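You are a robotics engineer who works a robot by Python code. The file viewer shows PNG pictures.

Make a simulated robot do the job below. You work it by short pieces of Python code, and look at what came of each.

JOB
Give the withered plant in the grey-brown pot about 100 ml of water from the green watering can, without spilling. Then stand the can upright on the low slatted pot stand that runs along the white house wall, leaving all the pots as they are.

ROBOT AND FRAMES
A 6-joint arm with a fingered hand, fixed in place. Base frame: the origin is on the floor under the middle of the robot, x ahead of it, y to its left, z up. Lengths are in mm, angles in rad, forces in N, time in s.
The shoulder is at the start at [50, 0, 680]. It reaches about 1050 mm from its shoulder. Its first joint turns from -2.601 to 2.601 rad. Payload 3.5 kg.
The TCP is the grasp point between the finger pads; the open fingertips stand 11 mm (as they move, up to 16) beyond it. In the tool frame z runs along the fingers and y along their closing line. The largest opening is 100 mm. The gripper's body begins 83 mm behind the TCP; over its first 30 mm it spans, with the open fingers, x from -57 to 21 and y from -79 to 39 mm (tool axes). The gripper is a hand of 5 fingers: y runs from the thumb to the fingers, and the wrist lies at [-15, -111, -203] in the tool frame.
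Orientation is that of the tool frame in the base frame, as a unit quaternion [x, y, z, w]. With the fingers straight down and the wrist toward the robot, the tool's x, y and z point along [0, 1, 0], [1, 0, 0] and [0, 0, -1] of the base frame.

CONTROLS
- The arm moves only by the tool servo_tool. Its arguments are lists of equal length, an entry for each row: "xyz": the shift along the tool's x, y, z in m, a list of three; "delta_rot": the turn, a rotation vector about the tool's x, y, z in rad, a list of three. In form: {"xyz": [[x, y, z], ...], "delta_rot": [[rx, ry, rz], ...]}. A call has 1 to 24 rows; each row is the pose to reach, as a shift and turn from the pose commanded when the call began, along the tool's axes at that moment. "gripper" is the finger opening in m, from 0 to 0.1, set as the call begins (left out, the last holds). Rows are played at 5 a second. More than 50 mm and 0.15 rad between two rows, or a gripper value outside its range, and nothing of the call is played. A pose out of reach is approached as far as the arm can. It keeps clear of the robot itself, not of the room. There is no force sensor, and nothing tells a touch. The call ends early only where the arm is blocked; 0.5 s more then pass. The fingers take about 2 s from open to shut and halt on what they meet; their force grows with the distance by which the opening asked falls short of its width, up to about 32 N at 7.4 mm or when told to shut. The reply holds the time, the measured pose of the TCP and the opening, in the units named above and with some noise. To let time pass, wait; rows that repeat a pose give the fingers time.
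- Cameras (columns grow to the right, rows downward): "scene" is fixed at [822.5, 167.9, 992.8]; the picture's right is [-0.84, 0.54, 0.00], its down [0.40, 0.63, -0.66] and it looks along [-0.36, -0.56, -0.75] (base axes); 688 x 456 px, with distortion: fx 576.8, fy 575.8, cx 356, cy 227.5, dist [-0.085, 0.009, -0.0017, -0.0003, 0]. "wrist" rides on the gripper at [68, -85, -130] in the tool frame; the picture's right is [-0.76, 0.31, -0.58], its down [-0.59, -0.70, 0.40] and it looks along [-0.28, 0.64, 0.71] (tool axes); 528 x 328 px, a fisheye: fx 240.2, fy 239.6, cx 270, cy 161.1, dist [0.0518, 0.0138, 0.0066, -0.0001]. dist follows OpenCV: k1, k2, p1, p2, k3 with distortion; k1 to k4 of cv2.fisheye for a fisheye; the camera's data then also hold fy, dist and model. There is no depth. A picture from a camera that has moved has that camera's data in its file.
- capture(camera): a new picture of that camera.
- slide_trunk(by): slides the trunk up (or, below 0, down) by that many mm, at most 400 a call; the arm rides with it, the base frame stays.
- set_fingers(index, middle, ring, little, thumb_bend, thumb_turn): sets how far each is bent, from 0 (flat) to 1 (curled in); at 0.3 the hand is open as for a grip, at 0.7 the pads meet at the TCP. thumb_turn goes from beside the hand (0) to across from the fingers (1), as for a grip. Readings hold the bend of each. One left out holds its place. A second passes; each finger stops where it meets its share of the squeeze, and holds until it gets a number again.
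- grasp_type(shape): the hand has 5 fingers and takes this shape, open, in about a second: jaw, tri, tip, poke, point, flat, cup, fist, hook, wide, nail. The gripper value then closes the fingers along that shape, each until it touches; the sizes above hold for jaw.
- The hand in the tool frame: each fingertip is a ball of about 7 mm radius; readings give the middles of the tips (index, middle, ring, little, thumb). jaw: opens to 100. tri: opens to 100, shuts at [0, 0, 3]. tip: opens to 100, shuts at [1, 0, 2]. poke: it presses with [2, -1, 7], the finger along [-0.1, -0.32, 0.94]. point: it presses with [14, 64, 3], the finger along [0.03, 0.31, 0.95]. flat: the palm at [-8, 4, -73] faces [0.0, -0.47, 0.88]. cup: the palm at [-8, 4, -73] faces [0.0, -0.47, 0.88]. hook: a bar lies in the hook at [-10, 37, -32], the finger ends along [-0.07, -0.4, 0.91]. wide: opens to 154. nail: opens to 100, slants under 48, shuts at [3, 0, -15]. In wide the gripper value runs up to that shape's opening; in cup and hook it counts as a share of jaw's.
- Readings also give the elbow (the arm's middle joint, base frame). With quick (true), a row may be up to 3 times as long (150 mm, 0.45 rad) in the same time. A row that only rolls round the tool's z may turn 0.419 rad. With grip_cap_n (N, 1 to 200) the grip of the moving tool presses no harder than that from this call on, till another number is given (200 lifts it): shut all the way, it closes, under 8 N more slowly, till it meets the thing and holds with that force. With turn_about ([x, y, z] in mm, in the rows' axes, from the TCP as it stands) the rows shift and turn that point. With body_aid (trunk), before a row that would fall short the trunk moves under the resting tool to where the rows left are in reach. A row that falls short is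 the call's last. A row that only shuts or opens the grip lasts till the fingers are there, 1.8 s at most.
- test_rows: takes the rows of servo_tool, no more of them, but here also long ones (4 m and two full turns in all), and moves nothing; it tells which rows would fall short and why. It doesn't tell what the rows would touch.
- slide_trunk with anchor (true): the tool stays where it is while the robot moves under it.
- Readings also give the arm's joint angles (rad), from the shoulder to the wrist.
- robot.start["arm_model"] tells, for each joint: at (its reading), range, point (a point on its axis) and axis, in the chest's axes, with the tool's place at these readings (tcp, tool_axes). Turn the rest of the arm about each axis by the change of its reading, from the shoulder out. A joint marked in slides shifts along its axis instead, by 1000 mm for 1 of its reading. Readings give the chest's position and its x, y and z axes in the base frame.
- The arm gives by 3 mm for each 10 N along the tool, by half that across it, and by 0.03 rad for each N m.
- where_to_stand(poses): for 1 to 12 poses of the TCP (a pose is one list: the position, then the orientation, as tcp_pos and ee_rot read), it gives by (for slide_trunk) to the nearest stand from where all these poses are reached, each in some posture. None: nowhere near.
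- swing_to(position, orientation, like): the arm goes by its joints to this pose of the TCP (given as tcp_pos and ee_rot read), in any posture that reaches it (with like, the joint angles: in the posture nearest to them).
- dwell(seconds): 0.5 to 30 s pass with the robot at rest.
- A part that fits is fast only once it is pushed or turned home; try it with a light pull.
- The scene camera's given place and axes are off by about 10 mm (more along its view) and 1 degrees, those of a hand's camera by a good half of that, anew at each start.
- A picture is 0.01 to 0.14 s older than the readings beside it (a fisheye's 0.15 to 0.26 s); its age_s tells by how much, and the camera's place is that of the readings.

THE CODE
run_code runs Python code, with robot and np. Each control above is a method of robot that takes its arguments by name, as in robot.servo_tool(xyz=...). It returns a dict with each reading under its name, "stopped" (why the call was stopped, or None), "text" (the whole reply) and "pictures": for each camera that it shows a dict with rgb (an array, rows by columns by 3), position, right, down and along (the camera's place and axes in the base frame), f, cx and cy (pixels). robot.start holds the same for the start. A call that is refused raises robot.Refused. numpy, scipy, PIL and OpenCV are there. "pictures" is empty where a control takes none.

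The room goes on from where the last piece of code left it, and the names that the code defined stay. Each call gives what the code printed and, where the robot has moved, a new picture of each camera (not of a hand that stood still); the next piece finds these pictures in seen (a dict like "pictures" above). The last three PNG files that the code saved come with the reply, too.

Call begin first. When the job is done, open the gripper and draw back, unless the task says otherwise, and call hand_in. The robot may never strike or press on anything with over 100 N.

Request:
begin()

```text
The code runs in /workdir/runs/start0.
time_s: 0.0
tcp_pos: [740.1, -55.7, 560.5]
ee_rot: [0.707, 0.707, 0.0, 0.001]
opening: 99.8
shape: jaw
bend: [0.3, 0.3, 0.3, 0.3, 0.3, 0.98]
fingertips: [[6.3, 54.6, -0.4], [-10.8, 56.9, 3.9], [-28.3, 56.9, 0.1], [-42.2, 53.3, -21.4], [-0.3, -57.7, 3.2]]
joint angles: [0.122, 1.71, 0.0, 0.11, 0.084, -1.07, -0.138]
elbow: [532.9, -59.3, 746.3]
trunk travel left (down, up): [-175.0, 535.0]
chest position: [-1.1, -0.5, 679.5]
chest axes: [[1.0, 0.0, 0.0005], [0.0, 1.0, -0.0005], [-0.0005, 0.0005, 1.0]]
at 0 s; pictures: scene, wrist
```

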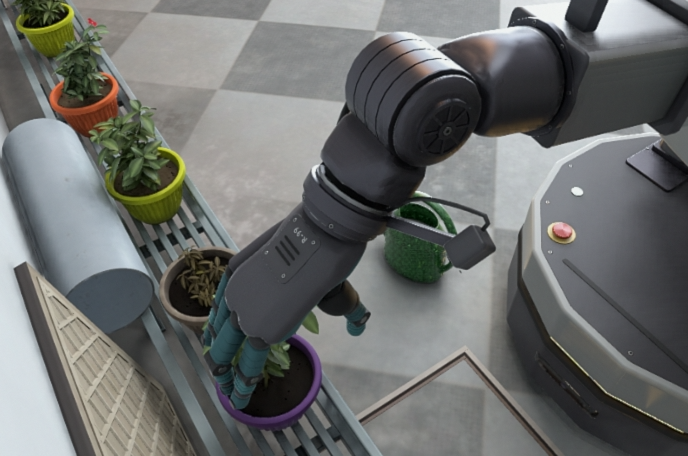

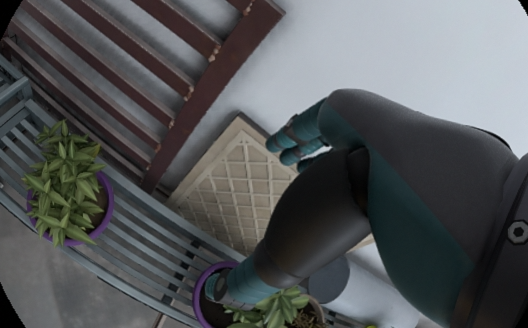

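```python
import json
from PIL import Image
s=robot.start
for k,v in s.items():
    if k!='pictures': print(k, v)
for c,p in s['pictures'].items():
    print(c,{k:v for k,v in p.items() if k!='rgb'})
Image.fromarray(s['pictures']['scene']['rgb']).resize((1376,912),Image.LANCZOS).save('a.png')
Image.fromarray(s['pictures']['wrist']['rgb']).resize((1320,820),Image.LANCZOS).save('b.png')
```

```text
stopped None
text time_s: 0.0
tcp_pos: [740.1, -55.7, 560.5]
ee_rot: [0.707, 0.707, 0.0, 0.001]
opening: 99.8
shape: jaw
bend: [0.3, 0.3, 0.3, 0.3, 0.3, 0.98]
fingertips: [[6.3, 54.6, -0.4], [-10.8, 56.9, 3.9], [-28.3, 56.9, 0.1], [-42.2, 53.3, -21.4], [-0.3, -57.7, 3.2]]
joint angles: [0.122, 1.71, 0.0, 0.11, 0.084, -1.07, -0.138]
elbow: [532.9, -59.3, 746.3]
trunk travel left (down, up): [-175.0, 535.0]
chest position: [-1.1, -0.5, 679.5]
chest axes: [[1.0, 0.0, 0.0005], [0.0, 1.0, -0.0005], [-0.0005, 0.0005, 1.0]]
time_s 0.0
tcp_pos [740.1, -55.7, 560.5]
ee_rot [0.707, 0.707, 0.0, 0.001]
opening 99.8
shape jaw
bend [0.3, 0.3, 0.3, 0.3, 0.3, 0.98]
fingertips [[6.3, 54.6, -0.4], [-10.8, 56.9, 3.9], [-28.3, 56.9, 0.1], [-42.2, 53.3, -21.4], [-0.3, -57.7, 3.2]]
joint angles [0.122, 1.71, 0.0, 0.11, 0.084, -1.07, -0.138]
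elbow [532.9, -59.3, 746.3]
trunk travel left (down, up) [-175.0, 535.0]
chest position [-1.1, -0.5, 679.5]
chest axes [[1.0, 0.0, 0.0005], [0.0, 1.0, -0.0005], [-0.0005, 0.0005, 1.0]]
arm_model {'at': [0.12235, 1.7106, 0.0, 0.10978, 0.08378, -1.07006, -0.13823], 'range': [[-2.56563, 2.56563], [0.66323, 2.40855], [0.0, 0.0], [0.0, 0.33161], [-2.86234, 2.86234], [-2.00713, 2.00713], [-3.00197, 3.00197]], 'point': [[50.3, -0.3, -129.7], [50.4, -0.3, 0.3], [404.2, -43.9, 50.2], [531.8, -59.6, 68.2], [531.8, -59.6, 68.2], [630.1, -71.7, 82.1], [669.2, -71.7, 30.2]], 'axis': [[-0.0005, 0.0005, -1.0], [-0.1221, -0.9925, -0.0004], [0.0, 0.0, 0.0], [0.9829, -0.121, 0.1388], [0.9829, -0.121, 0.1388], [-0.1101, -0.9904, -0.0834], [0.6013, 0.0004, -0.799]], 'slides': [False, False, False, True, False, False, False], 'tcp': [741.2, -56.6, -120.9], 'tool_axes': [[0.0, 1.0, 0.0005], [1.0, 0.0, -0.0006], [-0.0006, 0.0005, -1.0]]}
scene {'position': array([822.5, 167.9, 992.8]), 'right': array([-0.8439,  0.5365,  0.    ]), 'down': array([ 0.4013,  0.6312, -0.6637]), 'along': array([-0.3561, -0.5601, -0.748 ]), 'f': 576.8, 'cx': 356.0, 'cy': 227.5, 'fy': 575.8, 'dist': array([-0.085 ,  0.009 , -0.0017, -0.0003,  0.    ]), 'model': 'radial', 'age_s': 0.075}
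wrist {'position': array([654.7,  12.7, 690.6]), 'right': array([ 0.3085, -0.7567,  0.5764]), 'down': array([-0.7015, -0.5902, -0.3993]), 'along': array([ 0.6423, -0.2811, -0.713 ]), 'f': 240.2, 'cx': 270.0, 'cy': 161.1, 'fy': 239.6, 'dist': array([ 0.0518,  0.0138,  0.0066, -0.0001]), 'model': 'fisheye', 'age_s': 0.234}
at 0 s; pictures: a.png, b.png
```

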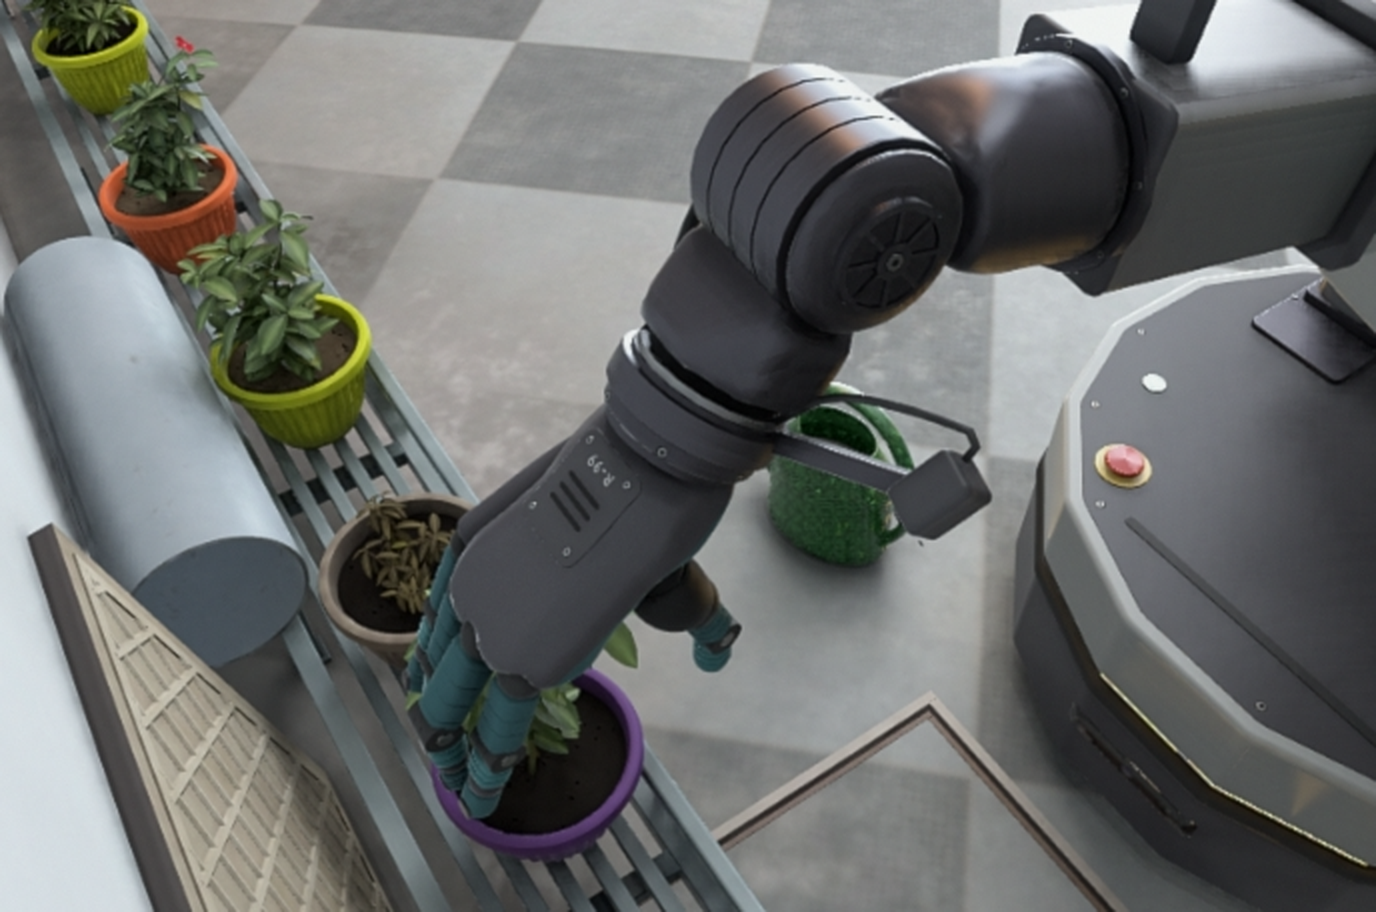

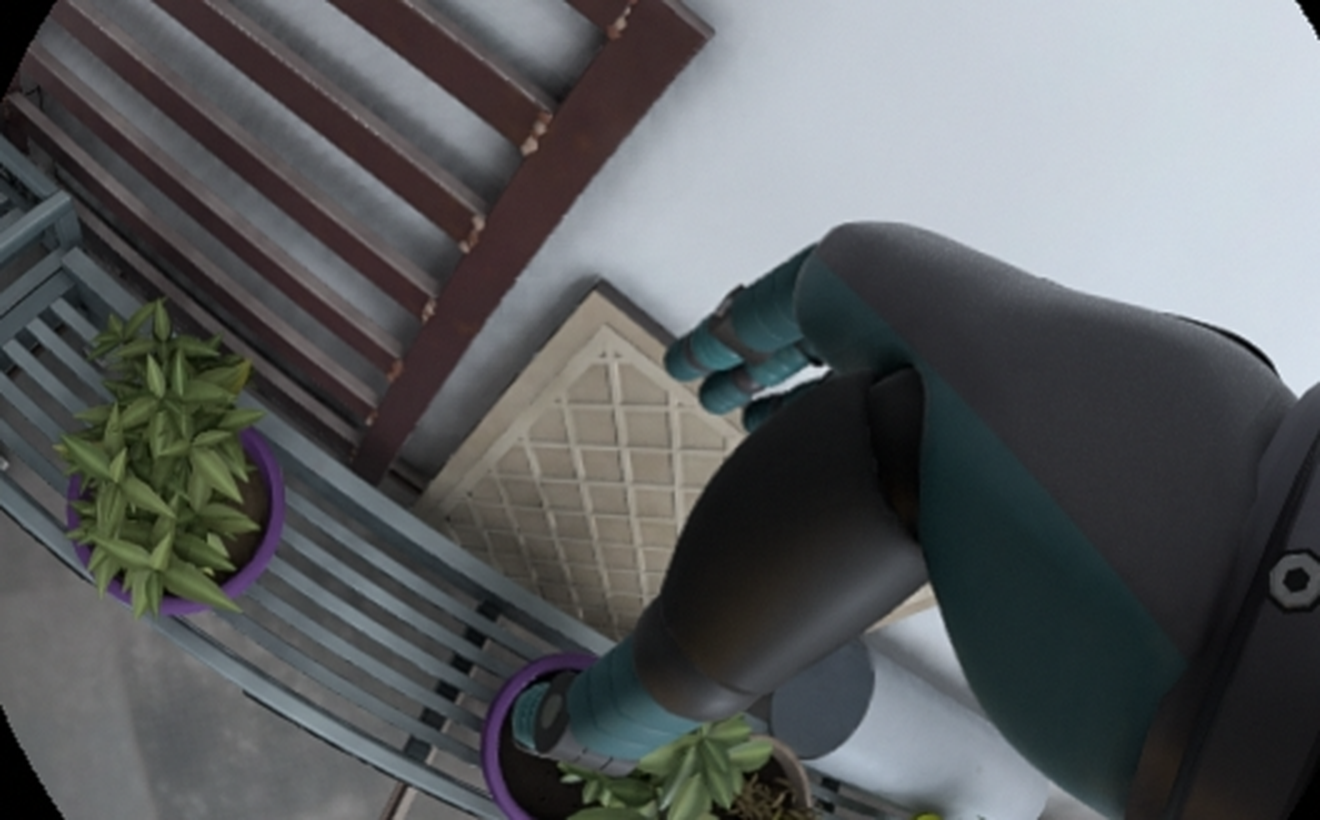

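```python
import cv2
from scipy.spatial.transform import Rotation as R
from PIL import ImageDraw
np.set_printoptions(precision=3,suppress=True,linewidth=160)
def Kmat(p): return np.array([[p['f'],0,p['cx']],[0,p['fy'],p['cy']],[0,0,1.]])
def Rc(p):
    M=np.array([p['right'],p['down'],p['along']],float).T
    u,_,vt=np.linalg.svd(M); return u@vt
def ray(p,uv):
    uv=np.array(uv,float).reshape(-1,1,2)
    if p['model']=='fisheye':
        xy=(uv.reshape(-1,2)-[p['cx'],p['cy']])/[p['f'],p['fy']]
        td=np.linalg.norm(xy,axis=1); th=td.copy(); k=p['dist']
        for _ in range(20):
            f=th*(1+k[0]*th**2+k[1]*th**4+k[2]*th**6+k[3]*th**8)-td
            df=1+3*k[0]*th**2+5*k[1]*th**4+7*k[2]*th**6+9*k[3]*th**8
            th-=f/df
        d=np.c_[xy/np.maximum(td,1e-9)[:,None]*np.sin(th)[:,None],np.cos(th)]
    else:
        xy=cv2.undistortPoints(uv,Kmat(p),np.array(p['dist'],float)).reshape(-1,2)
        d=np.c_[xy,np.ones(len(xy))]; d/=np.linalg.norm(d,axis=1)[:,None]
    d=d@Rc(p).T
    return d[0] if len(d)==1 else d
def proj(p,X):
    X=np.array(X,float).reshape(-1,3); c=(X-p['position'])@Rc(p)
    if p['model']=='fisheye':
        r=np.linalg.norm(c[:,:2],axis=1); th=np.arctan2(r,c[:,2]); k=p['dist']
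        td=th*(1+k[0]*th**2+k[1]*th**4+k[2]*th**6+k[3]*th**8)
        uv=c[:,:2]/np.maximum(r,1e-9)[:,None]*td[:,None]*[p['f'],p['fy']]+[p['cx'],p['cy']]
    else:
        uv=cv2.projectPoints(c,np.zeros(3),np.zeros(3),Kmat(p),np.array(p['dist'],float))[0].reshape(-1,2)
    return uv[0] if len(uv)==1 else uv
def onz(p,uv,z):
    d=ray(p,uv).reshape(-1,3); o=np.array(p['position'])
    X=o+d*((z-o[2])/d[:,2])[:,None]
    return X[0] if len(X)==1 else X
def tri(obs):
    A=np.zeros((3,3));b=np.zeros(3)
    for p,uv in obs:
        d=ray(p,uv);M=np.eye(3)-np.outer(d,d);A+=M;b+=M@p['position']
    X=np.linalg.solve(A,b)
    return X,[np.round(proj(p,X)-uv,1).tolist() for p,uv in obs]
def crop(p,box,sc,name,grid=20,pts=None,gamma=1.0):
    rgb=p['rgb']
    if gamma!=1: rgb=(255*(rgb/255.)**gamma).astype(np.uint8)
    x0,y0,x1,y1=box
    im=Image.fromarray(rgb).crop(box).resize((int((x1-x0)*sc),int((y1-y0)*sc)),Image.BICUBIC)
    d=ImageDraw.Draw(im)
    if grid:
        for x in range((x0//grid+1)*grid,x1,grid):
            X=(x-x0+.5)*sc; d.line([X,0,X,8],fill='yellow'); d.text((X+2,8),str(x),fill='yellow')
            for y in range((y0//grid+1)*grid,y1,grid):
                Y=(y-y0+.5)*sc; d.ellipse([X-1,Y-1,X+1,Y+1],fill='yellow')
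        for y in range((y0//grid+1)*grid,y1,grid):
            Y=(y-y0+.5)*sc; d.line([0,Y,8,Y],fill='yellow'); d.text((10,Y-5),str(y),fill='yellow')
    if pts is not None:
        for q in np.array(pts).reshape(-1,2):
            X,Y=(q[0]-x0+.5)*sc,(q[1]-y0+.5)*sc; d.ellipse([X-1.5,Y-1.5,X+1.5,Y+1.5],fill='red')
    im.save(name)
S0=s['pictures']['scene'];W0=s['pictures']['wrist']
print('can base',onz(S0,(415,265),0))
for z in (150,200,250,300):
    print(z,'pot',onz(S0,(200,285),z),onz(S0,(268,380),z),'edge',onz(S0,(380,455),z),onz(S0,(135,95),z))
print(tri([(S0,(268,380)),(W0,(230,300))]))
print('base',onz(S0,(508,320),50),onz(S0,(465,347),0))
```

```text
can base [ 300.113 -414.191    0.   ]
150 pot [ 733.786 -496.812  150.   ] [ 714.198 -263.678  150.   ] edge [630.829 -68.089 150.   ] [  650.205 -1134.551   150.   ]
200 pot [ 739.049 -457.378  200.   ] [ 720.623 -238.074  200.   ] edge [642.2   -54.089 200.   ] [  660.427 -1057.282   200.   ]
250 pot [ 744.312 -417.943  250.   ] [ 727.048 -212.47   250.   ] edge [653.572 -40.089 250.   ] [ 670.648 -980.013  250.   ]
300 pot [ 749.575 -378.508  300.   ] [ 733.474 -186.866  300.   ] edge [664.943 -26.088 300.   ] [ 680.87  -902.743  300.   ]
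(array([ 718.101, -240.206,  182.377]), [[2.2, 3.4], [2.7, 0.8]])
base [ 254.645 -179.196   50.   ] [ 337.981 -196.857    0.   ]
at 0 s; pictures: none, as the robot has not moved
```

```python
st={'r':s}
def upd(r):
    st['r']=r
    if r.get('stopped'): print('STOPPED',r['stopped'])
    return r
def meas():
    r=st['r']; return np.array(r['tcp_pos'],float),R.from_quat(r['ee_rot'])
cmd={'p':meas()[0],'R':meas()[1]}
def sync():
    cmd['p'],cmd['R']=meas()
def rows_for(poses):
    p0,R0=cmd['p'],cmd['R']
    return [ (R0.inv().apply(p-p0)/1000).tolist() for p,_ in poses],[ (R0.inv()*Q).as_rotvec().tolist() for _,Q in poses]
def play(poses,**kw):
    r=None
    for i in range(0,len(poses),24):
        ch=poses[i:i+24]
        x,d=rows_for(ch)
        r=upd(robot.servo_tool(xyz=x,delta_rot=d,**kw))
        cmd['p'],cmd['R']=np.array(ch[-1][0],float),ch[-1][1]
        mp,mR=meas()
        e=np.linalg.norm(mp-cmd['p']); a=(mR.inv()*cmd['R']).magnitude()
        if r.get('stopped') or e>15 or a>0.12:
            print('SHORT',e,a,r['text']); sync(); return r
    return r
def interp(p0,R0,p1,R1,step=30,astep=0.1,ease=False):
    rv=(R0.inv()*R1).as_rotvec()
    n=max(1,int(np.ceil(max(np.linalg.norm(p1-p0)/step,np.linalg.norm(rv)/astep))))
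    ts=np.arange(1,n+1)/n
    if ease:
        n=int(np.ceil(n*1.57)); ts=(1-np.cos(np.pi*np.arange(1,n+1)/n))/2
    return [(p0+(p1-p0)*t,R0*R.from_rotvec(rv*t)) for t in ts]
def goto(p,Q=None,step=30,astep=0.1,ease=False,**kw):
    Q=cmd['R'] if Q is None else Q
    r=play(interp(cmd['p'],cmd['R'],np.array(p,float),Q,step,astep,ease),**kw)
    show(); return r
def show():
    r=st['r']; mp,mR=meas()
    print('t',r['time_s'],'tcp',mp,'err',mp-cmd['p'],'rot err',(mR*cmd['R'].inv()).as_rotvec(),'open',r['opening'],'q',r['joint angles'],'chest z',r['chest position'][2])
def test(poses):
    x,d=rows_for(poses); r=robot.test_rows(xyz=x,delta_rot=d); return r['text']
Rdown=R.from_matrix(np.array([[0,1,0],[1,0,0],[0,0,-1.]]).T)
def Rz(a): return R.from_rotvec([0,0,a])
def cap(c):
    r=robot.capture(camera=c); return r['pictures'][c]
print(test([(np.array([620,230,620.]),Rz(0.4)*Rdown)]))
goto([620,230,620],Rz(0.4)*Rdown)
```

```text
every row is in reach
fingertips at the last pose, as now bent (base frame): [[669.0, 256.0, 619.0], [678.0, 241.0, 615.0], [684.0, 226.0, 619.0], [686.0, 210.0, 640.0], [567.0, 207.0, 616.0]]
t 2.8 tcp [620.9 230.1 620.6] err [0.9 0.1 0.6] rot err [-0.001 -0.002  0.001] open 99.8 q [-0.347, 1.847, 0.0, 0.045, 0.033, -1.203, -0.054] chest z 679.5
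at 3 s; pictures: scene, wrist
```

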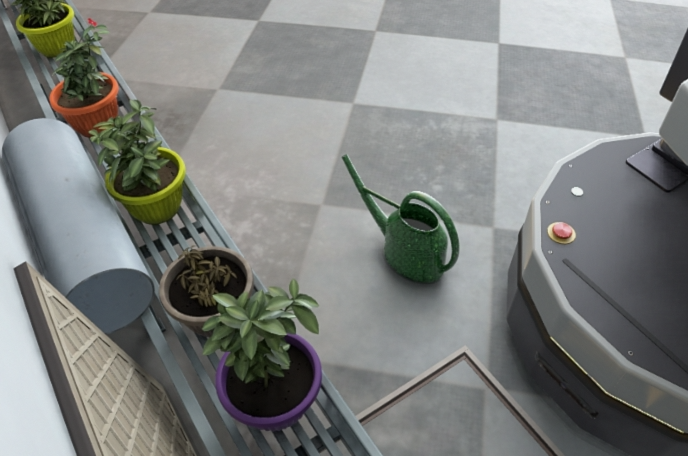

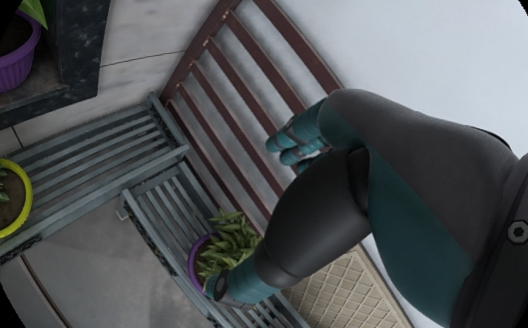

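```python
def avg(c,n=4):
    ps=[cap(c) for _ in range(n)]
    p=dict(ps[-1]); p['rgb']=np.mean([q['rgb'] for q in ps],axis=0).round().astype(np.uint8)
    for k in ('position','right','down','along'): p[k]=np.mean([q[k] for q in ps],axis=0)
    return p
S1=avg('scene'); W1=avg('wrist',2)
crop(S1,(325,140,485,300),6,'a.png',gamma=0.75)
crop(S1,(100,190,380,456),3.5,'b.png',gamma=0.8)
```

```text
at 3 s; pictures: a.png, b.png
```

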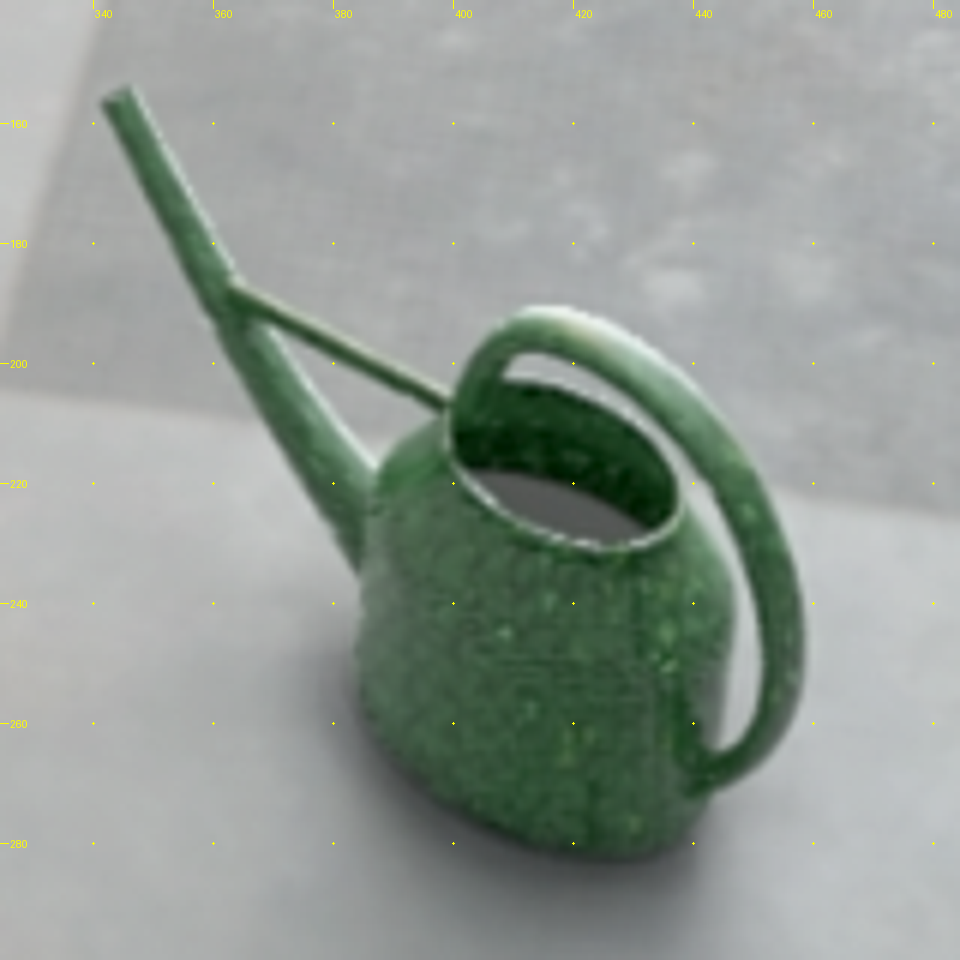

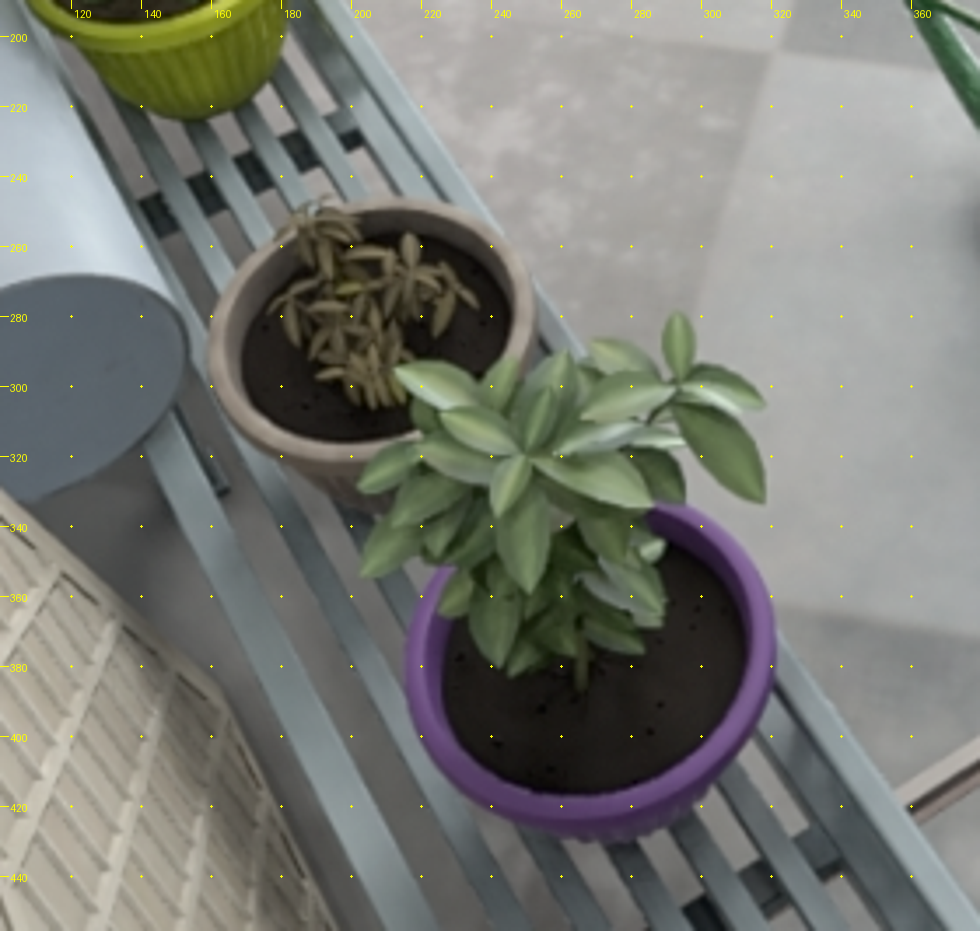

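```python
from scipy.optimize import least_squares
am=s['arm_model']; AT=np.array(am['at']); PT=np.array(am['point']); AX=np.array(am['axis']); RG=np.array(am['range'])
TA=np.array(am['tool_axes']).T
def fk(q,cz=679.5,pts=False):
    p=np.array(am['tcp'],float); M=TA.copy(); wr=PT[5].copy(); el=PT[3].copy()
    for i in range(6,-1,-1):
        d=q[i]-AT[i]
        if i==2: continue
        if am['slides'][i]:
            p=p+AX[i]*d*1000; wr=wr+AX[i]*d*1000; el=el+AX[i]*d*1000
        else:
            Q=R.from_rotvec(AX[i]/np.linalg.norm(AX[i])*d).as_matrix()
            p=PT[i]+Q@(p-PT[i]); M=Q@M
            if i<5: wr=PT[i]+Q@(wr-PT[i])
            if i<3: el=PT[i]+Q@(el-PT[i])
    c=np.array([-1.1,-.5,cz])
    if pts: return p+c,R.from_matrix(M),wr+c,el+c
    return p+c,R.from_matrix(M)
print(fk(st['r']['joint angles'])[0],st['r']['tcp_pos'])
IDX=[0,1,3,4,5,6]
def ik(p,Q,cz=679.5,q0=None):
    q0=np.array(st['r']['joint angles'] if q0 is None else q0,float)
    def f(x):
        q=np.zeros(7);q[IDX]=x
        a,B=fk(q,cz); return np.r_[(a-p)/300,(B*Q.inv()).as_rotvec()]
    x0=np.clip(q0[IDX],RG[IDX,0]+1e-4,RG[IDX,1]-1e-4)
    o=least_squares(f,x0,bounds=(RG[IDX,0],RG[IDX,1]))
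    q=np.zeros(7);q[IDX]=o.x
    return q,np.linalg.norm(o.fun)
CAMP=np.array([68,-85,-130.])
Rt=Rdown.as_matrix()
CAMR=Rt.T@Rc(W0)
print(CAMR, Rt.T@(W0['position']-np.array(s['tcp_pos'])))
for z in (150,180,200,220,250):
    print(z,'tip',onz(S1,(344,156),z),'rim',onz(S1,(418,217),z),'hand top',onz(S1,(420,195),z))
print(onz(S1,[(384,257),(400,276),(428,283),(443,272)],0))
print(np.array([[*onz(S1,uv,z)] for uv in [(518,240),(507,320),(535,200),(600,138),(545,400)] for z in (0,250)]))
```

```text
[620.803 227.805 619.69 ] [620.9, 230.1, 620.6]
[[-0.757 -0.59  -0.281]
 [ 0.309 -0.702  0.642]
 [-0.576  0.399  0.713]] [  68.4  -85.4 -130.1]
150 tip [ 330.65  -654.883  150.   ] rim [ 302.298 -420.641  150.   ] hand top [ 262.006 -468.089  150.   ]
180 tip [ 348.158 -625.595  180.   ] rim [ 320.815 -399.692  180.   ] hand top [ 281.957 -445.45   180.   ]
200 tip [ 359.83 -606.07  200.  ] rim [ 333.159 -385.725  200.   ] hand top [ 295.258 -430.358  200.   ]
220 tip [ 371.502 -586.545  220.   ] rim [ 345.504 -371.759  220.   ] hand top [ 308.559 -415.266  220.   ]
250 tip [ 389.009 -557.258  250.   ] rim [ 364.021 -350.809  250.   ] hand top [ 328.51  -392.627  250.   ]
[[ 344.513 -468.994    0.   ]
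 [ 344.985 -407.359   -0.   ]
 [ 305.525 -360.11     0.   ]
 [ 260.419 -366.085    0.   ]]
[[  59.631 -345.627    0.   ]
 [ 251.732 -216.314  250.   ]
 [ 226.25  -198.721    0.   ]
 [ 376.394 -106.401  250.   ]
 [ -64.058 -417.776    0.   ]
 [ 159.189 -270.295  250.   ]
 [-385.507 -493.815    0.   ]
 [ -81.315 -327.187  250.   ]
 [ 284.516  -28.572    0.   ]
 [ 419.987   20.903  250.   ]]
at 3 s; pictures: none, as the robot has not moved
```

```python
def pixdir(uv):
    p=dict(W0); p['right'],p['down'],p['along']=CAMR.T; return ray(p,uv)
def view_poses(C,T,uv=(150,150),cz=679.5,q0=None):
    C=np.array(C,float);T=np.array(T,float); d=(T-C)/np.linalg.norm(T-C); dt=pixdir(uv)
    Q0=R.align_vectors([d],[dt])[0]; out=[]
    for a in np.arange(0,2*np.pi,0.2):
        Q=R.from_rotvec(d*a)*Q0; p=C-Q.apply(CAMP)
        q,e=ik(p,Q,cz,q0)
        if e<1e-3: out.append((p,Q,q))
    return out
for C in [(330,-380,620),(540,-400,480),(60,-480,480)]:
    print(C)
    for p,Q,q in view_poses(C,(315,-440,120)):
        print('  ',p.round(),q,Q.apply([0,0,1]))
```

```text
(330, -380, 620)
   [ 403. -351.  470.] [ 0.768  1.615  0.     0.003  0.091 -1.652 -2.699] [ 0.246 -0.487 -0.838]
   [ 410. -367.  471.] [ 0.779  1.617  0.     0.016  0.107 -1.613 -2.514] [ 0.164 -0.533 -0.83 ]
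   [ 415. -385.  473.] [ 0.795  1.619  0.     0.028  0.115 -1.574 -2.335] [ 0.075 -0.561 -0.824]
   [ 416. -403.  475.] [ 0.815  1.621  0.     0.038  0.117 -1.535 -2.159] [-0.018 -0.572 -0.82 ]
   [ 413. -420.  478.] [ 0.837  1.624  0.     0.047  0.112 -1.497 -1.985] [-0.112 -0.564 -0.818]
   [ 406. -437.  480.] [ 0.862  1.627  0.     0.053  0.1   -1.461 -1.813] [-0.202 -0.538 -0.819]
   [ 397. -452.  482.] [ 0.888  1.629  0.     0.057  0.083 -1.428 -1.641] [-0.285 -0.494 -0.821]
   [ 385. -465.  484.] [ 0.914  1.632  0.     0.058  0.061 -1.399 -1.468] [-0.358 -0.435 -0.826]
   [ 370. -475.  485.] [ 0.941  1.635  0.     0.057  0.034 -1.374 -1.293] [-0.418 -0.363 -0.833]
   [ 353. -482.  487.] [ 0.967  1.637  0.     0.053  0.002 -1.355 -1.117] [-0.461 -0.28  -0.842]
   [ 336. -486.  488.] [ 0.992  1.639  0.     0.047 -0.032 -1.341 -0.938] [-0.488 -0.191 -0.852]
   [ 318. -486.  488.] [ 1.015  1.641  0.     0.039 -0.07  -1.334 -0.756] [-0.496 -0.098 -0.863]
   [ 300. -483.  488.] [ 1.035  1.642  0.     0.029 -0.109 -1.334 -0.571] [-0.486 -0.005 -0.874]
   [ 284. -476.  488.] [ 1.051  1.643  0.     0.017 -0.148 -1.341 -0.382] [-0.457  0.084 -0.886]
   [ 269. -466.  487.] [ 1.063  1.644  0.     0.004 -0.186 -1.356 -0.19 ] [-0.411  0.165 -0.897]
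(540, -400, 480)
   [ 492. -499.  351.] [ 0.691  1.393  0.     0.254 -0.387 -1.546 -0.862] [-0.825 -0.262 -0.501]
   [ 478. -502.  360.] [ 0.704  1.401  0.     0.245 -0.433 -1.545 -0.681] [-0.853 -0.173 -0.493]
   [ 462. -503.  370.] [ 0.715  1.41   0.     0.234 -0.478 -1.551 -0.498] [-0.865 -0.08  -0.496]
   [ 447. -500.  379.] [ 0.723  1.417  0.     0.222 -0.521 -1.565 -0.313] [-0.861  0.013 -0.509]
   [ 433. -493.  387.] [ 0.727  1.424  0.     0.209 -0.561 -1.588 -0.125] [-0.841  0.102 -0.531]
   [ 420. -483.  394.] [ 0.728  1.429  0.     0.195 -0.597 -1.618  0.066] [-0.807  0.184 -0.562]
   [ 408. -470.  400.] [ 0.725  1.432  0.     0.181 -0.626 -1.655  0.26 ] [-0.759  0.255 -0.6  ]
   [ 399. -456.  404.] [ 0.718  1.434  0.     0.167 -0.647 -1.698  0.457] [-0.699  0.313 -0.643]
   [ 392. -439.  406.] [ 0.706  1.434  0.     0.154 -0.659 -1.746  0.659] [-0.63   0.355 -0.691]
   [ 389. -421.  407.] [ 0.691  1.431  0.     0.144 -0.66  -1.796  0.867] [-0.554  0.379 -0.741]
   [ 388. -404.  405.] [ 0.673  1.426  0.     0.135 -0.649 -1.847  1.081] [-0.475  0.385 -0.791]
   [ 390. -386.  402.] [ 0.653  1.42   0.     0.129 -0.627 -1.896  1.301] [-0.395  0.373 -0.84 ]
   [ 395. -370.  397.] [ 0.631  1.412  0.     0.126 -0.592 -1.94   1.528] [-0.319  0.342 -0.884]
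   [ 403. -355.  390.] [ 0.608  1.402  0.     0.126 -0.547 -1.976  1.761] [-0.248  0.294 -0.923]
   [ 500. -337.  328.] [ 0.528  1.344  0.     0.195 -0.189 -1.925 -2.93 ] [-0.099 -0.293 -0.951]
   [ 512. -347.  321.] [ 0.532  1.341  0.     0.209 -0.165 -1.885 -2.73 ] [-0.137 -0.372 -0.918]
   [ 523. -361.  316.] [ 0.54   1.34   0.     0.222 -0.152 -1.842 -2.538] [-0.189 -0.439 -0.878]
   [ 532. -376.  312.] [ 0.551  1.34   0.     0.234 -0.148 -1.798 -2.352] [-0.252 -0.492 -0.833]
   [ 537. -393.  311.] [ 0.565  1.342  0.     0.245 -0.153 -1.754 -2.17 ] [-0.323 -0.529 -0.784]
   [ 540. -411.  311.] [ 0.58   1.346  0.     0.254 -0.166 -1.712 -1.992] [-0.4   -0.548 -0.734]
   [ 540. -429.  313.] [ 0.597  1.351  0.     0.261 -0.187 -1.673 -1.816] [-0.48  -0.549 -0.684]
   [ 537. -446.  317.] [ 0.615  1.357  0.     0.265 -0.214 -1.637 -1.641] [-0.559 -0.531 -0.637]
   [ 531. -462.  322.] [ 0.634  1.364  0.     0.267 -0.246 -1.606 -1.466] [-0.634 -0.495 -0.594]
   [ 522. -476.  329.] [ 0.652  1.372  0.     0.266 -0.284 -1.581 -1.291] [-0.703 -0.443 -0.557]
   [ 511. -487.  338.] [ 0.669  1.38   0.     0.263 -0.325 -1.561 -1.114] [-0.762 -0.376 -0.527]
   [ 498. -496.  347.] [ 0.685  1.389  0.     0.257 -0.369 -1.549 -0.936] [-0.809 -0.298 -0.506]
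(60, -480, 480)
   [ 216. -479.  414.] [ 1.532  1.396  0.     0.028  0.794 -1.633 -2.904] [ 0.51  -0.388 -0.768]
   [ 214. -496.  410.] [ 1.538  1.395  0.     0.042  0.816 -1.599 -2.713] [ 0.433 -0.373 -0.82 ]
   [ 208. -513.  405.] [ 1.548  1.39   0.     0.056  0.83  -1.562 -2.528] [ 0.36  -0.34  -0.869]
   [ 200. -527.  397.] [ 1.562  1.383  0.     0.068  0.837 -1.524 -2.347] [ 0.292 -0.29  -0.911]
   [ 190. -539.  389.] [ 1.578  1.373  0.     0.078  0.836 -1.485 -2.17 ] [ 0.233 -0.226 -0.946]
   [ 178. -548.  379.] [ 1.596  1.362  0.     0.086  0.827 -1.447 -1.994] [ 0.185 -0.15  -0.971]
   [ 164. -554.  369.] [ 1.615  1.349  0.     0.093  0.811 -1.412 -1.819] [ 0.15  -0.064 -0.987]
   [ 150. -557.  358.] [ 1.636  1.336  0.     0.096  0.789 -1.378 -1.645] [ 0.129  0.028 -0.991]
   [ 135. -555.  348.] [ 1.657  1.322  0.     0.097  0.761 -1.349 -1.469] [ 0.124  0.121 -0.985]
   [ 121. -551.  339.] [ 1.679  1.307  0.     0.096  0.727 -1.324 -1.291] [ 0.133  0.213 -0.968]
   [ 107. -543.  330.] [ 1.699  1.293  0.     0.092  0.689 -1.304 -1.111] [ 0.158  0.3   -0.941]
   [  95. -532.  322.] [ 1.719  1.28   0.     0.086  0.647 -1.29  -0.928] [ 0.196  0.377 -0.905]
   [  85. -518.  317.] [ 1.736  1.267  0.     0.078  0.603 -1.283 -0.742] [ 0.247  0.443 -0.862]
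   [  77. -502.  313.] [ 1.751  1.256  0.     0.068  0.559 -1.282 -0.553] [ 0.308  0.495 -0.813]
   [  72. -485.  311.] [ 1.764  1.247  0.     0.056  0.515 -1.289 -0.361] [ 0.378  0.53  -0.76 ]
   [  69. -468.  311.] [ 1.772  1.239  0.     0.042  0.473 -1.304 -0.165] [ 0.452  0.546 -0.705]
   [  70. -450.  313.] [ 1.776  1.234  0.     0.028  0.436 -1.326  0.033] [ 0.529  0.545 -0.651]
   [  73. -433.  318.] [ 1.775  1.232  0.     0.014  0.405 -1.356  0.236] [ 0.605  0.525 -0.599]
   [  79. -417.  324.] [ 1.769  1.234  0.     0.     0.382 -1.392  0.441] [ 0.677  0.487 -0.553]
at 3 s; pictures: none, as the robot has not moved
```

```python
def jmove(qt,n=None,**kw):
    # move along a joint-space line by tool rows
    q0=np.array(st['r']['joint angles']); cz=st['r']['chest position'][2]
    a0,B0=fk(q0,cz); dp=cmd['p']-a0; dR=cmd['R']*B0.inv()
    for n in range(2,200):
        poses=[]
        for t in np.arange(0,n+1)/n:
            a,B=fk(q0+(qt-q0)*t,cz); poses.append((a+dp*(1-t),R.from_rotvec(dR.as_rotvec()*(1-t))*B))
        if max(np.linalg.norm(poses[i+1][0]-poses[i][0]) for i in range(n))<40 and max((poses[i+1][1]*poses[i][1].inv()).magnitude() for i in range(n))<0.13: break
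    print('min z',min(p[2] for p,_ in poses))
    play(poses[1:],**kw); show()
def view(C,T,uv=(150,150),q6=None):
    cz=st['r']['chest position'][2]
    o=view_poses(C,T,uv,cz)
    if not o: print('none'); return None
    q6=st['r']['joint angles'][6] if q6 is None else q6
    p,Q,q=min(o,key=lambda x:abs(x[2][6]-q6)); print(p,q); return p,Q,q
views={}
def snap(name,n=3):
    robot.dwell(seconds=0.5); views[name]=avg('wrist',n); return views[name]
v=view((620,20,700),(730,0,100),(140,170),q6=-0.5); jmove(v[2]); snap('st1')
v=view((640,-380,660),(735,-440,200),(150,150),q6=-0.8); jmove(v[2]); snap('pot1')
crop(views['st1'],(0,0,400,328),3,'a.png',gamma=0.8)
crop(views['pot1'],(0,0,400,328),3,'b.png',gamma=0.8)
```

```text
[712.344 -45.286 573.67 ] [ 0.065  1.762  0.     0.124  0.021 -1.294 -0.592]
min z 573.6698402439301
t 4.9 tcp [712.6 -46.1 570.6] err [ 0.256 -0.814 -3.07 ] rot err [ 0.005 -0.001 -0.001] open 99.8 q [0.072, 1.756, 0.0, 0.124, 0.031, -1.288, -0.595] chest z 679.5
[ 699.137 -481.196  537.48 ] [ 0.633  1.678  0.     0.261  0.052 -1.22  -0.832]
min z 537.4799275042881
t 8.3 tcp [ 699.1 -483.1  533.5] err [-0.037 -1.904 -3.98 ] rot err [ 0.006  0.005 -0.001] open 99.8 q [0.637, 1.672, 0.0, 0.264, 0.056, -1.22, -0.836] chest z 679.5
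at 9 s; pictures: scene, wrist, a.png, b.png
```

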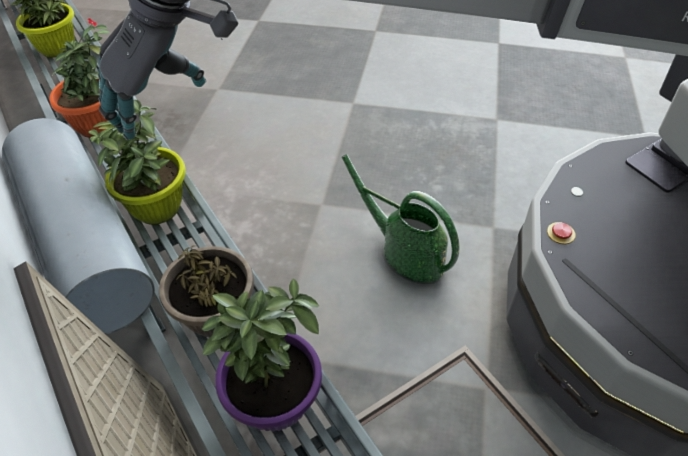

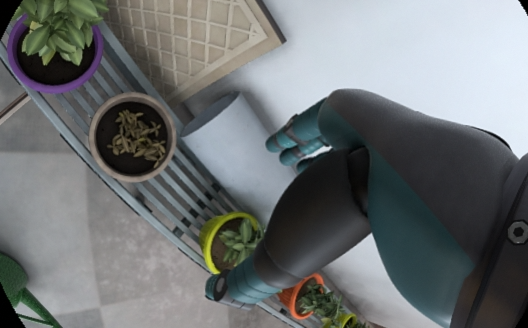

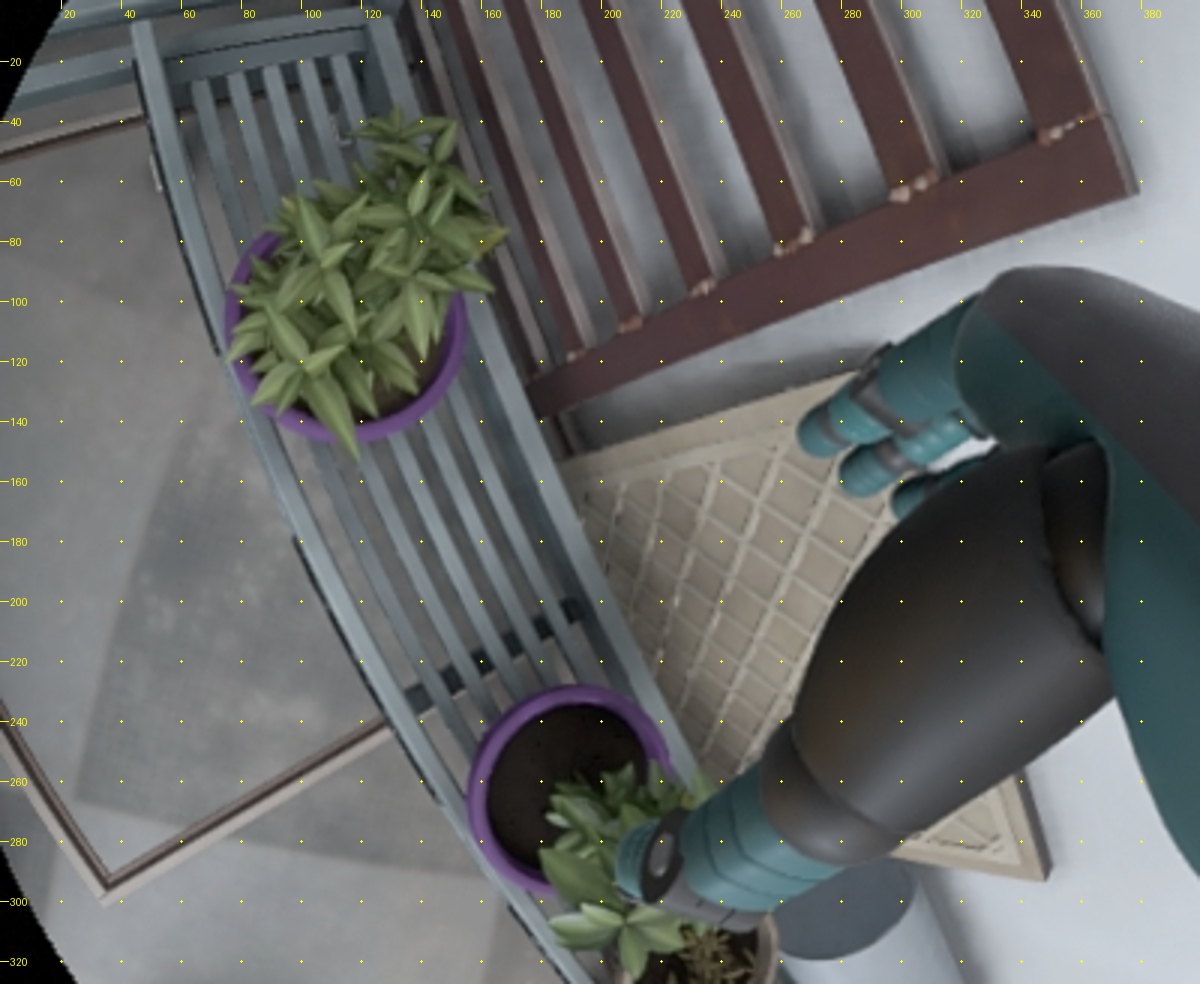

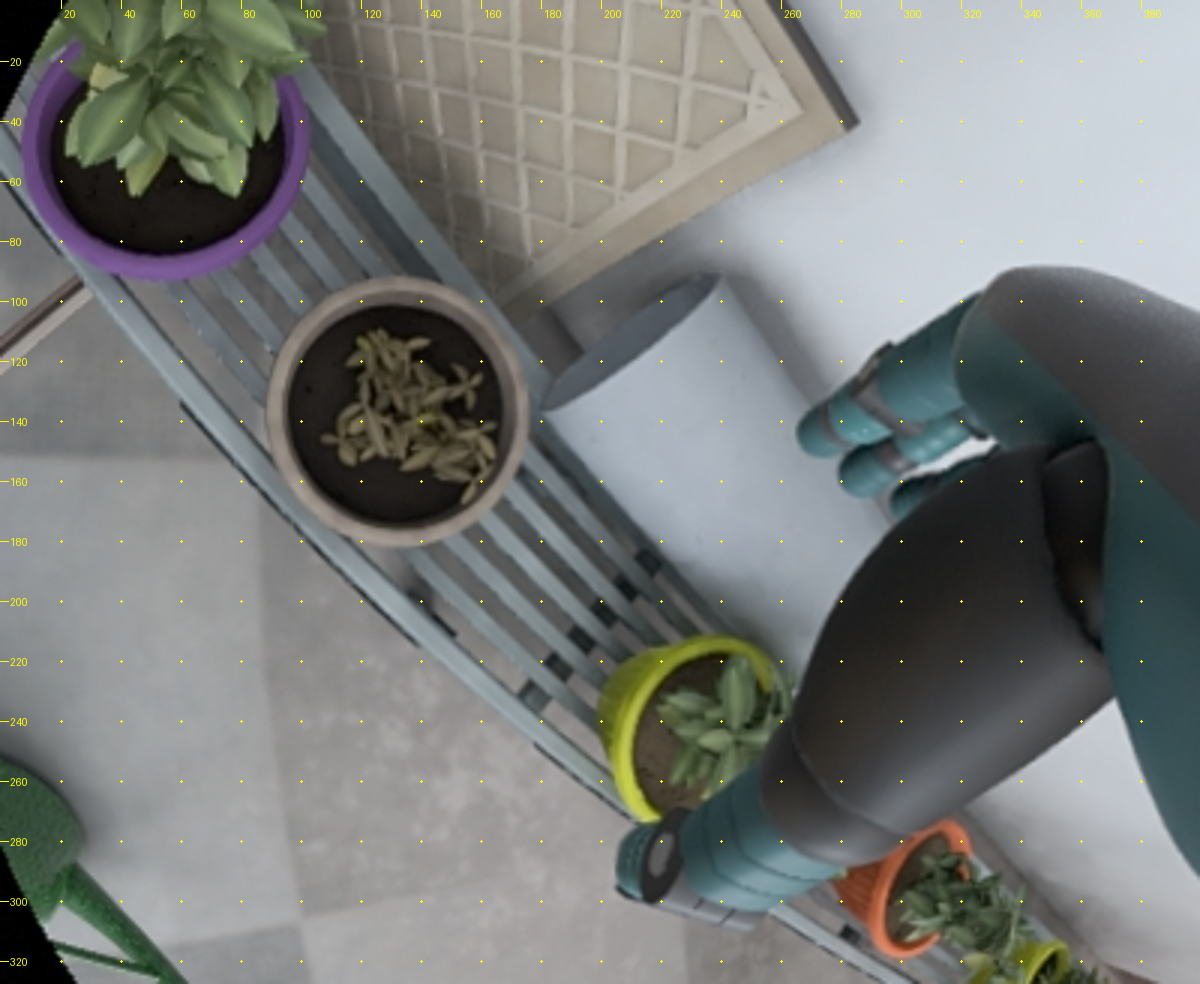

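```python
v=view((520,-400,560),(315,-440,120),(150,150),q6=-0.6); jmove(v[2]); snap('c1')
v=view((330,-390,560),(315,-440,120),(150,150),q6=-0.9); jmove(v[2]); snap('c2')
v=view((70,-470,470),(315,-440,120),(150,150),q6=-0.7); jmove(v[2]); snap('c3')
for n,f in zip(['c1','c2','c3'],'abc'): crop(views[n],(40,40,300,300),4,f+'.png',gamma=0.7)
```

```text
[ 463.57  -501.476  436.439] [ 0.741  1.522  0.     0.208 -0.37  -1.562 -0.627]
min z 436.4394773720472
t 10.6 tcp [ 463.8 -502.2  435.4] err [ 0.23  -0.724 -1.039] rot err [ 0.001  0.003 -0.001] open 99.9 q [0.744, 1.52, 0.0, 0.211, -0.372, -1.56, -0.627] chest z 680.4
[ 337.966 -494.76   426.917] [ 0.999  1.523  0.     0.057 -0.025 -1.235 -0.973]
min z 424.94669560493213
t 12.3 tcp [ 339.9 -494.7  424.7] err [ 1.934  0.06  -2.217] rot err [ 0.002 -0.001  0.003] open 99.9 q [0.998, 1.522, 0.0, 0.058, -0.023, -1.236, -0.977] chest z 680.4
[  92.64  -509.321  306.628] [ 1.724  1.242  0.     0.067  0.604 -1.234 -0.721]
min z 306.6284446810329
t 15.4 tcp [  93.7 -510.5  304.5] err [ 1.06  -1.179 -2.128] rot err [ 0.002 -0.001  0.001] open 99.9 q [1.723, 1.241, 0.0, 0.068, 0.604, -1.234, -0.723] chest z 679.4
at 16 s; pictures: scene, wrist, a.png, b.png, c.png
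```

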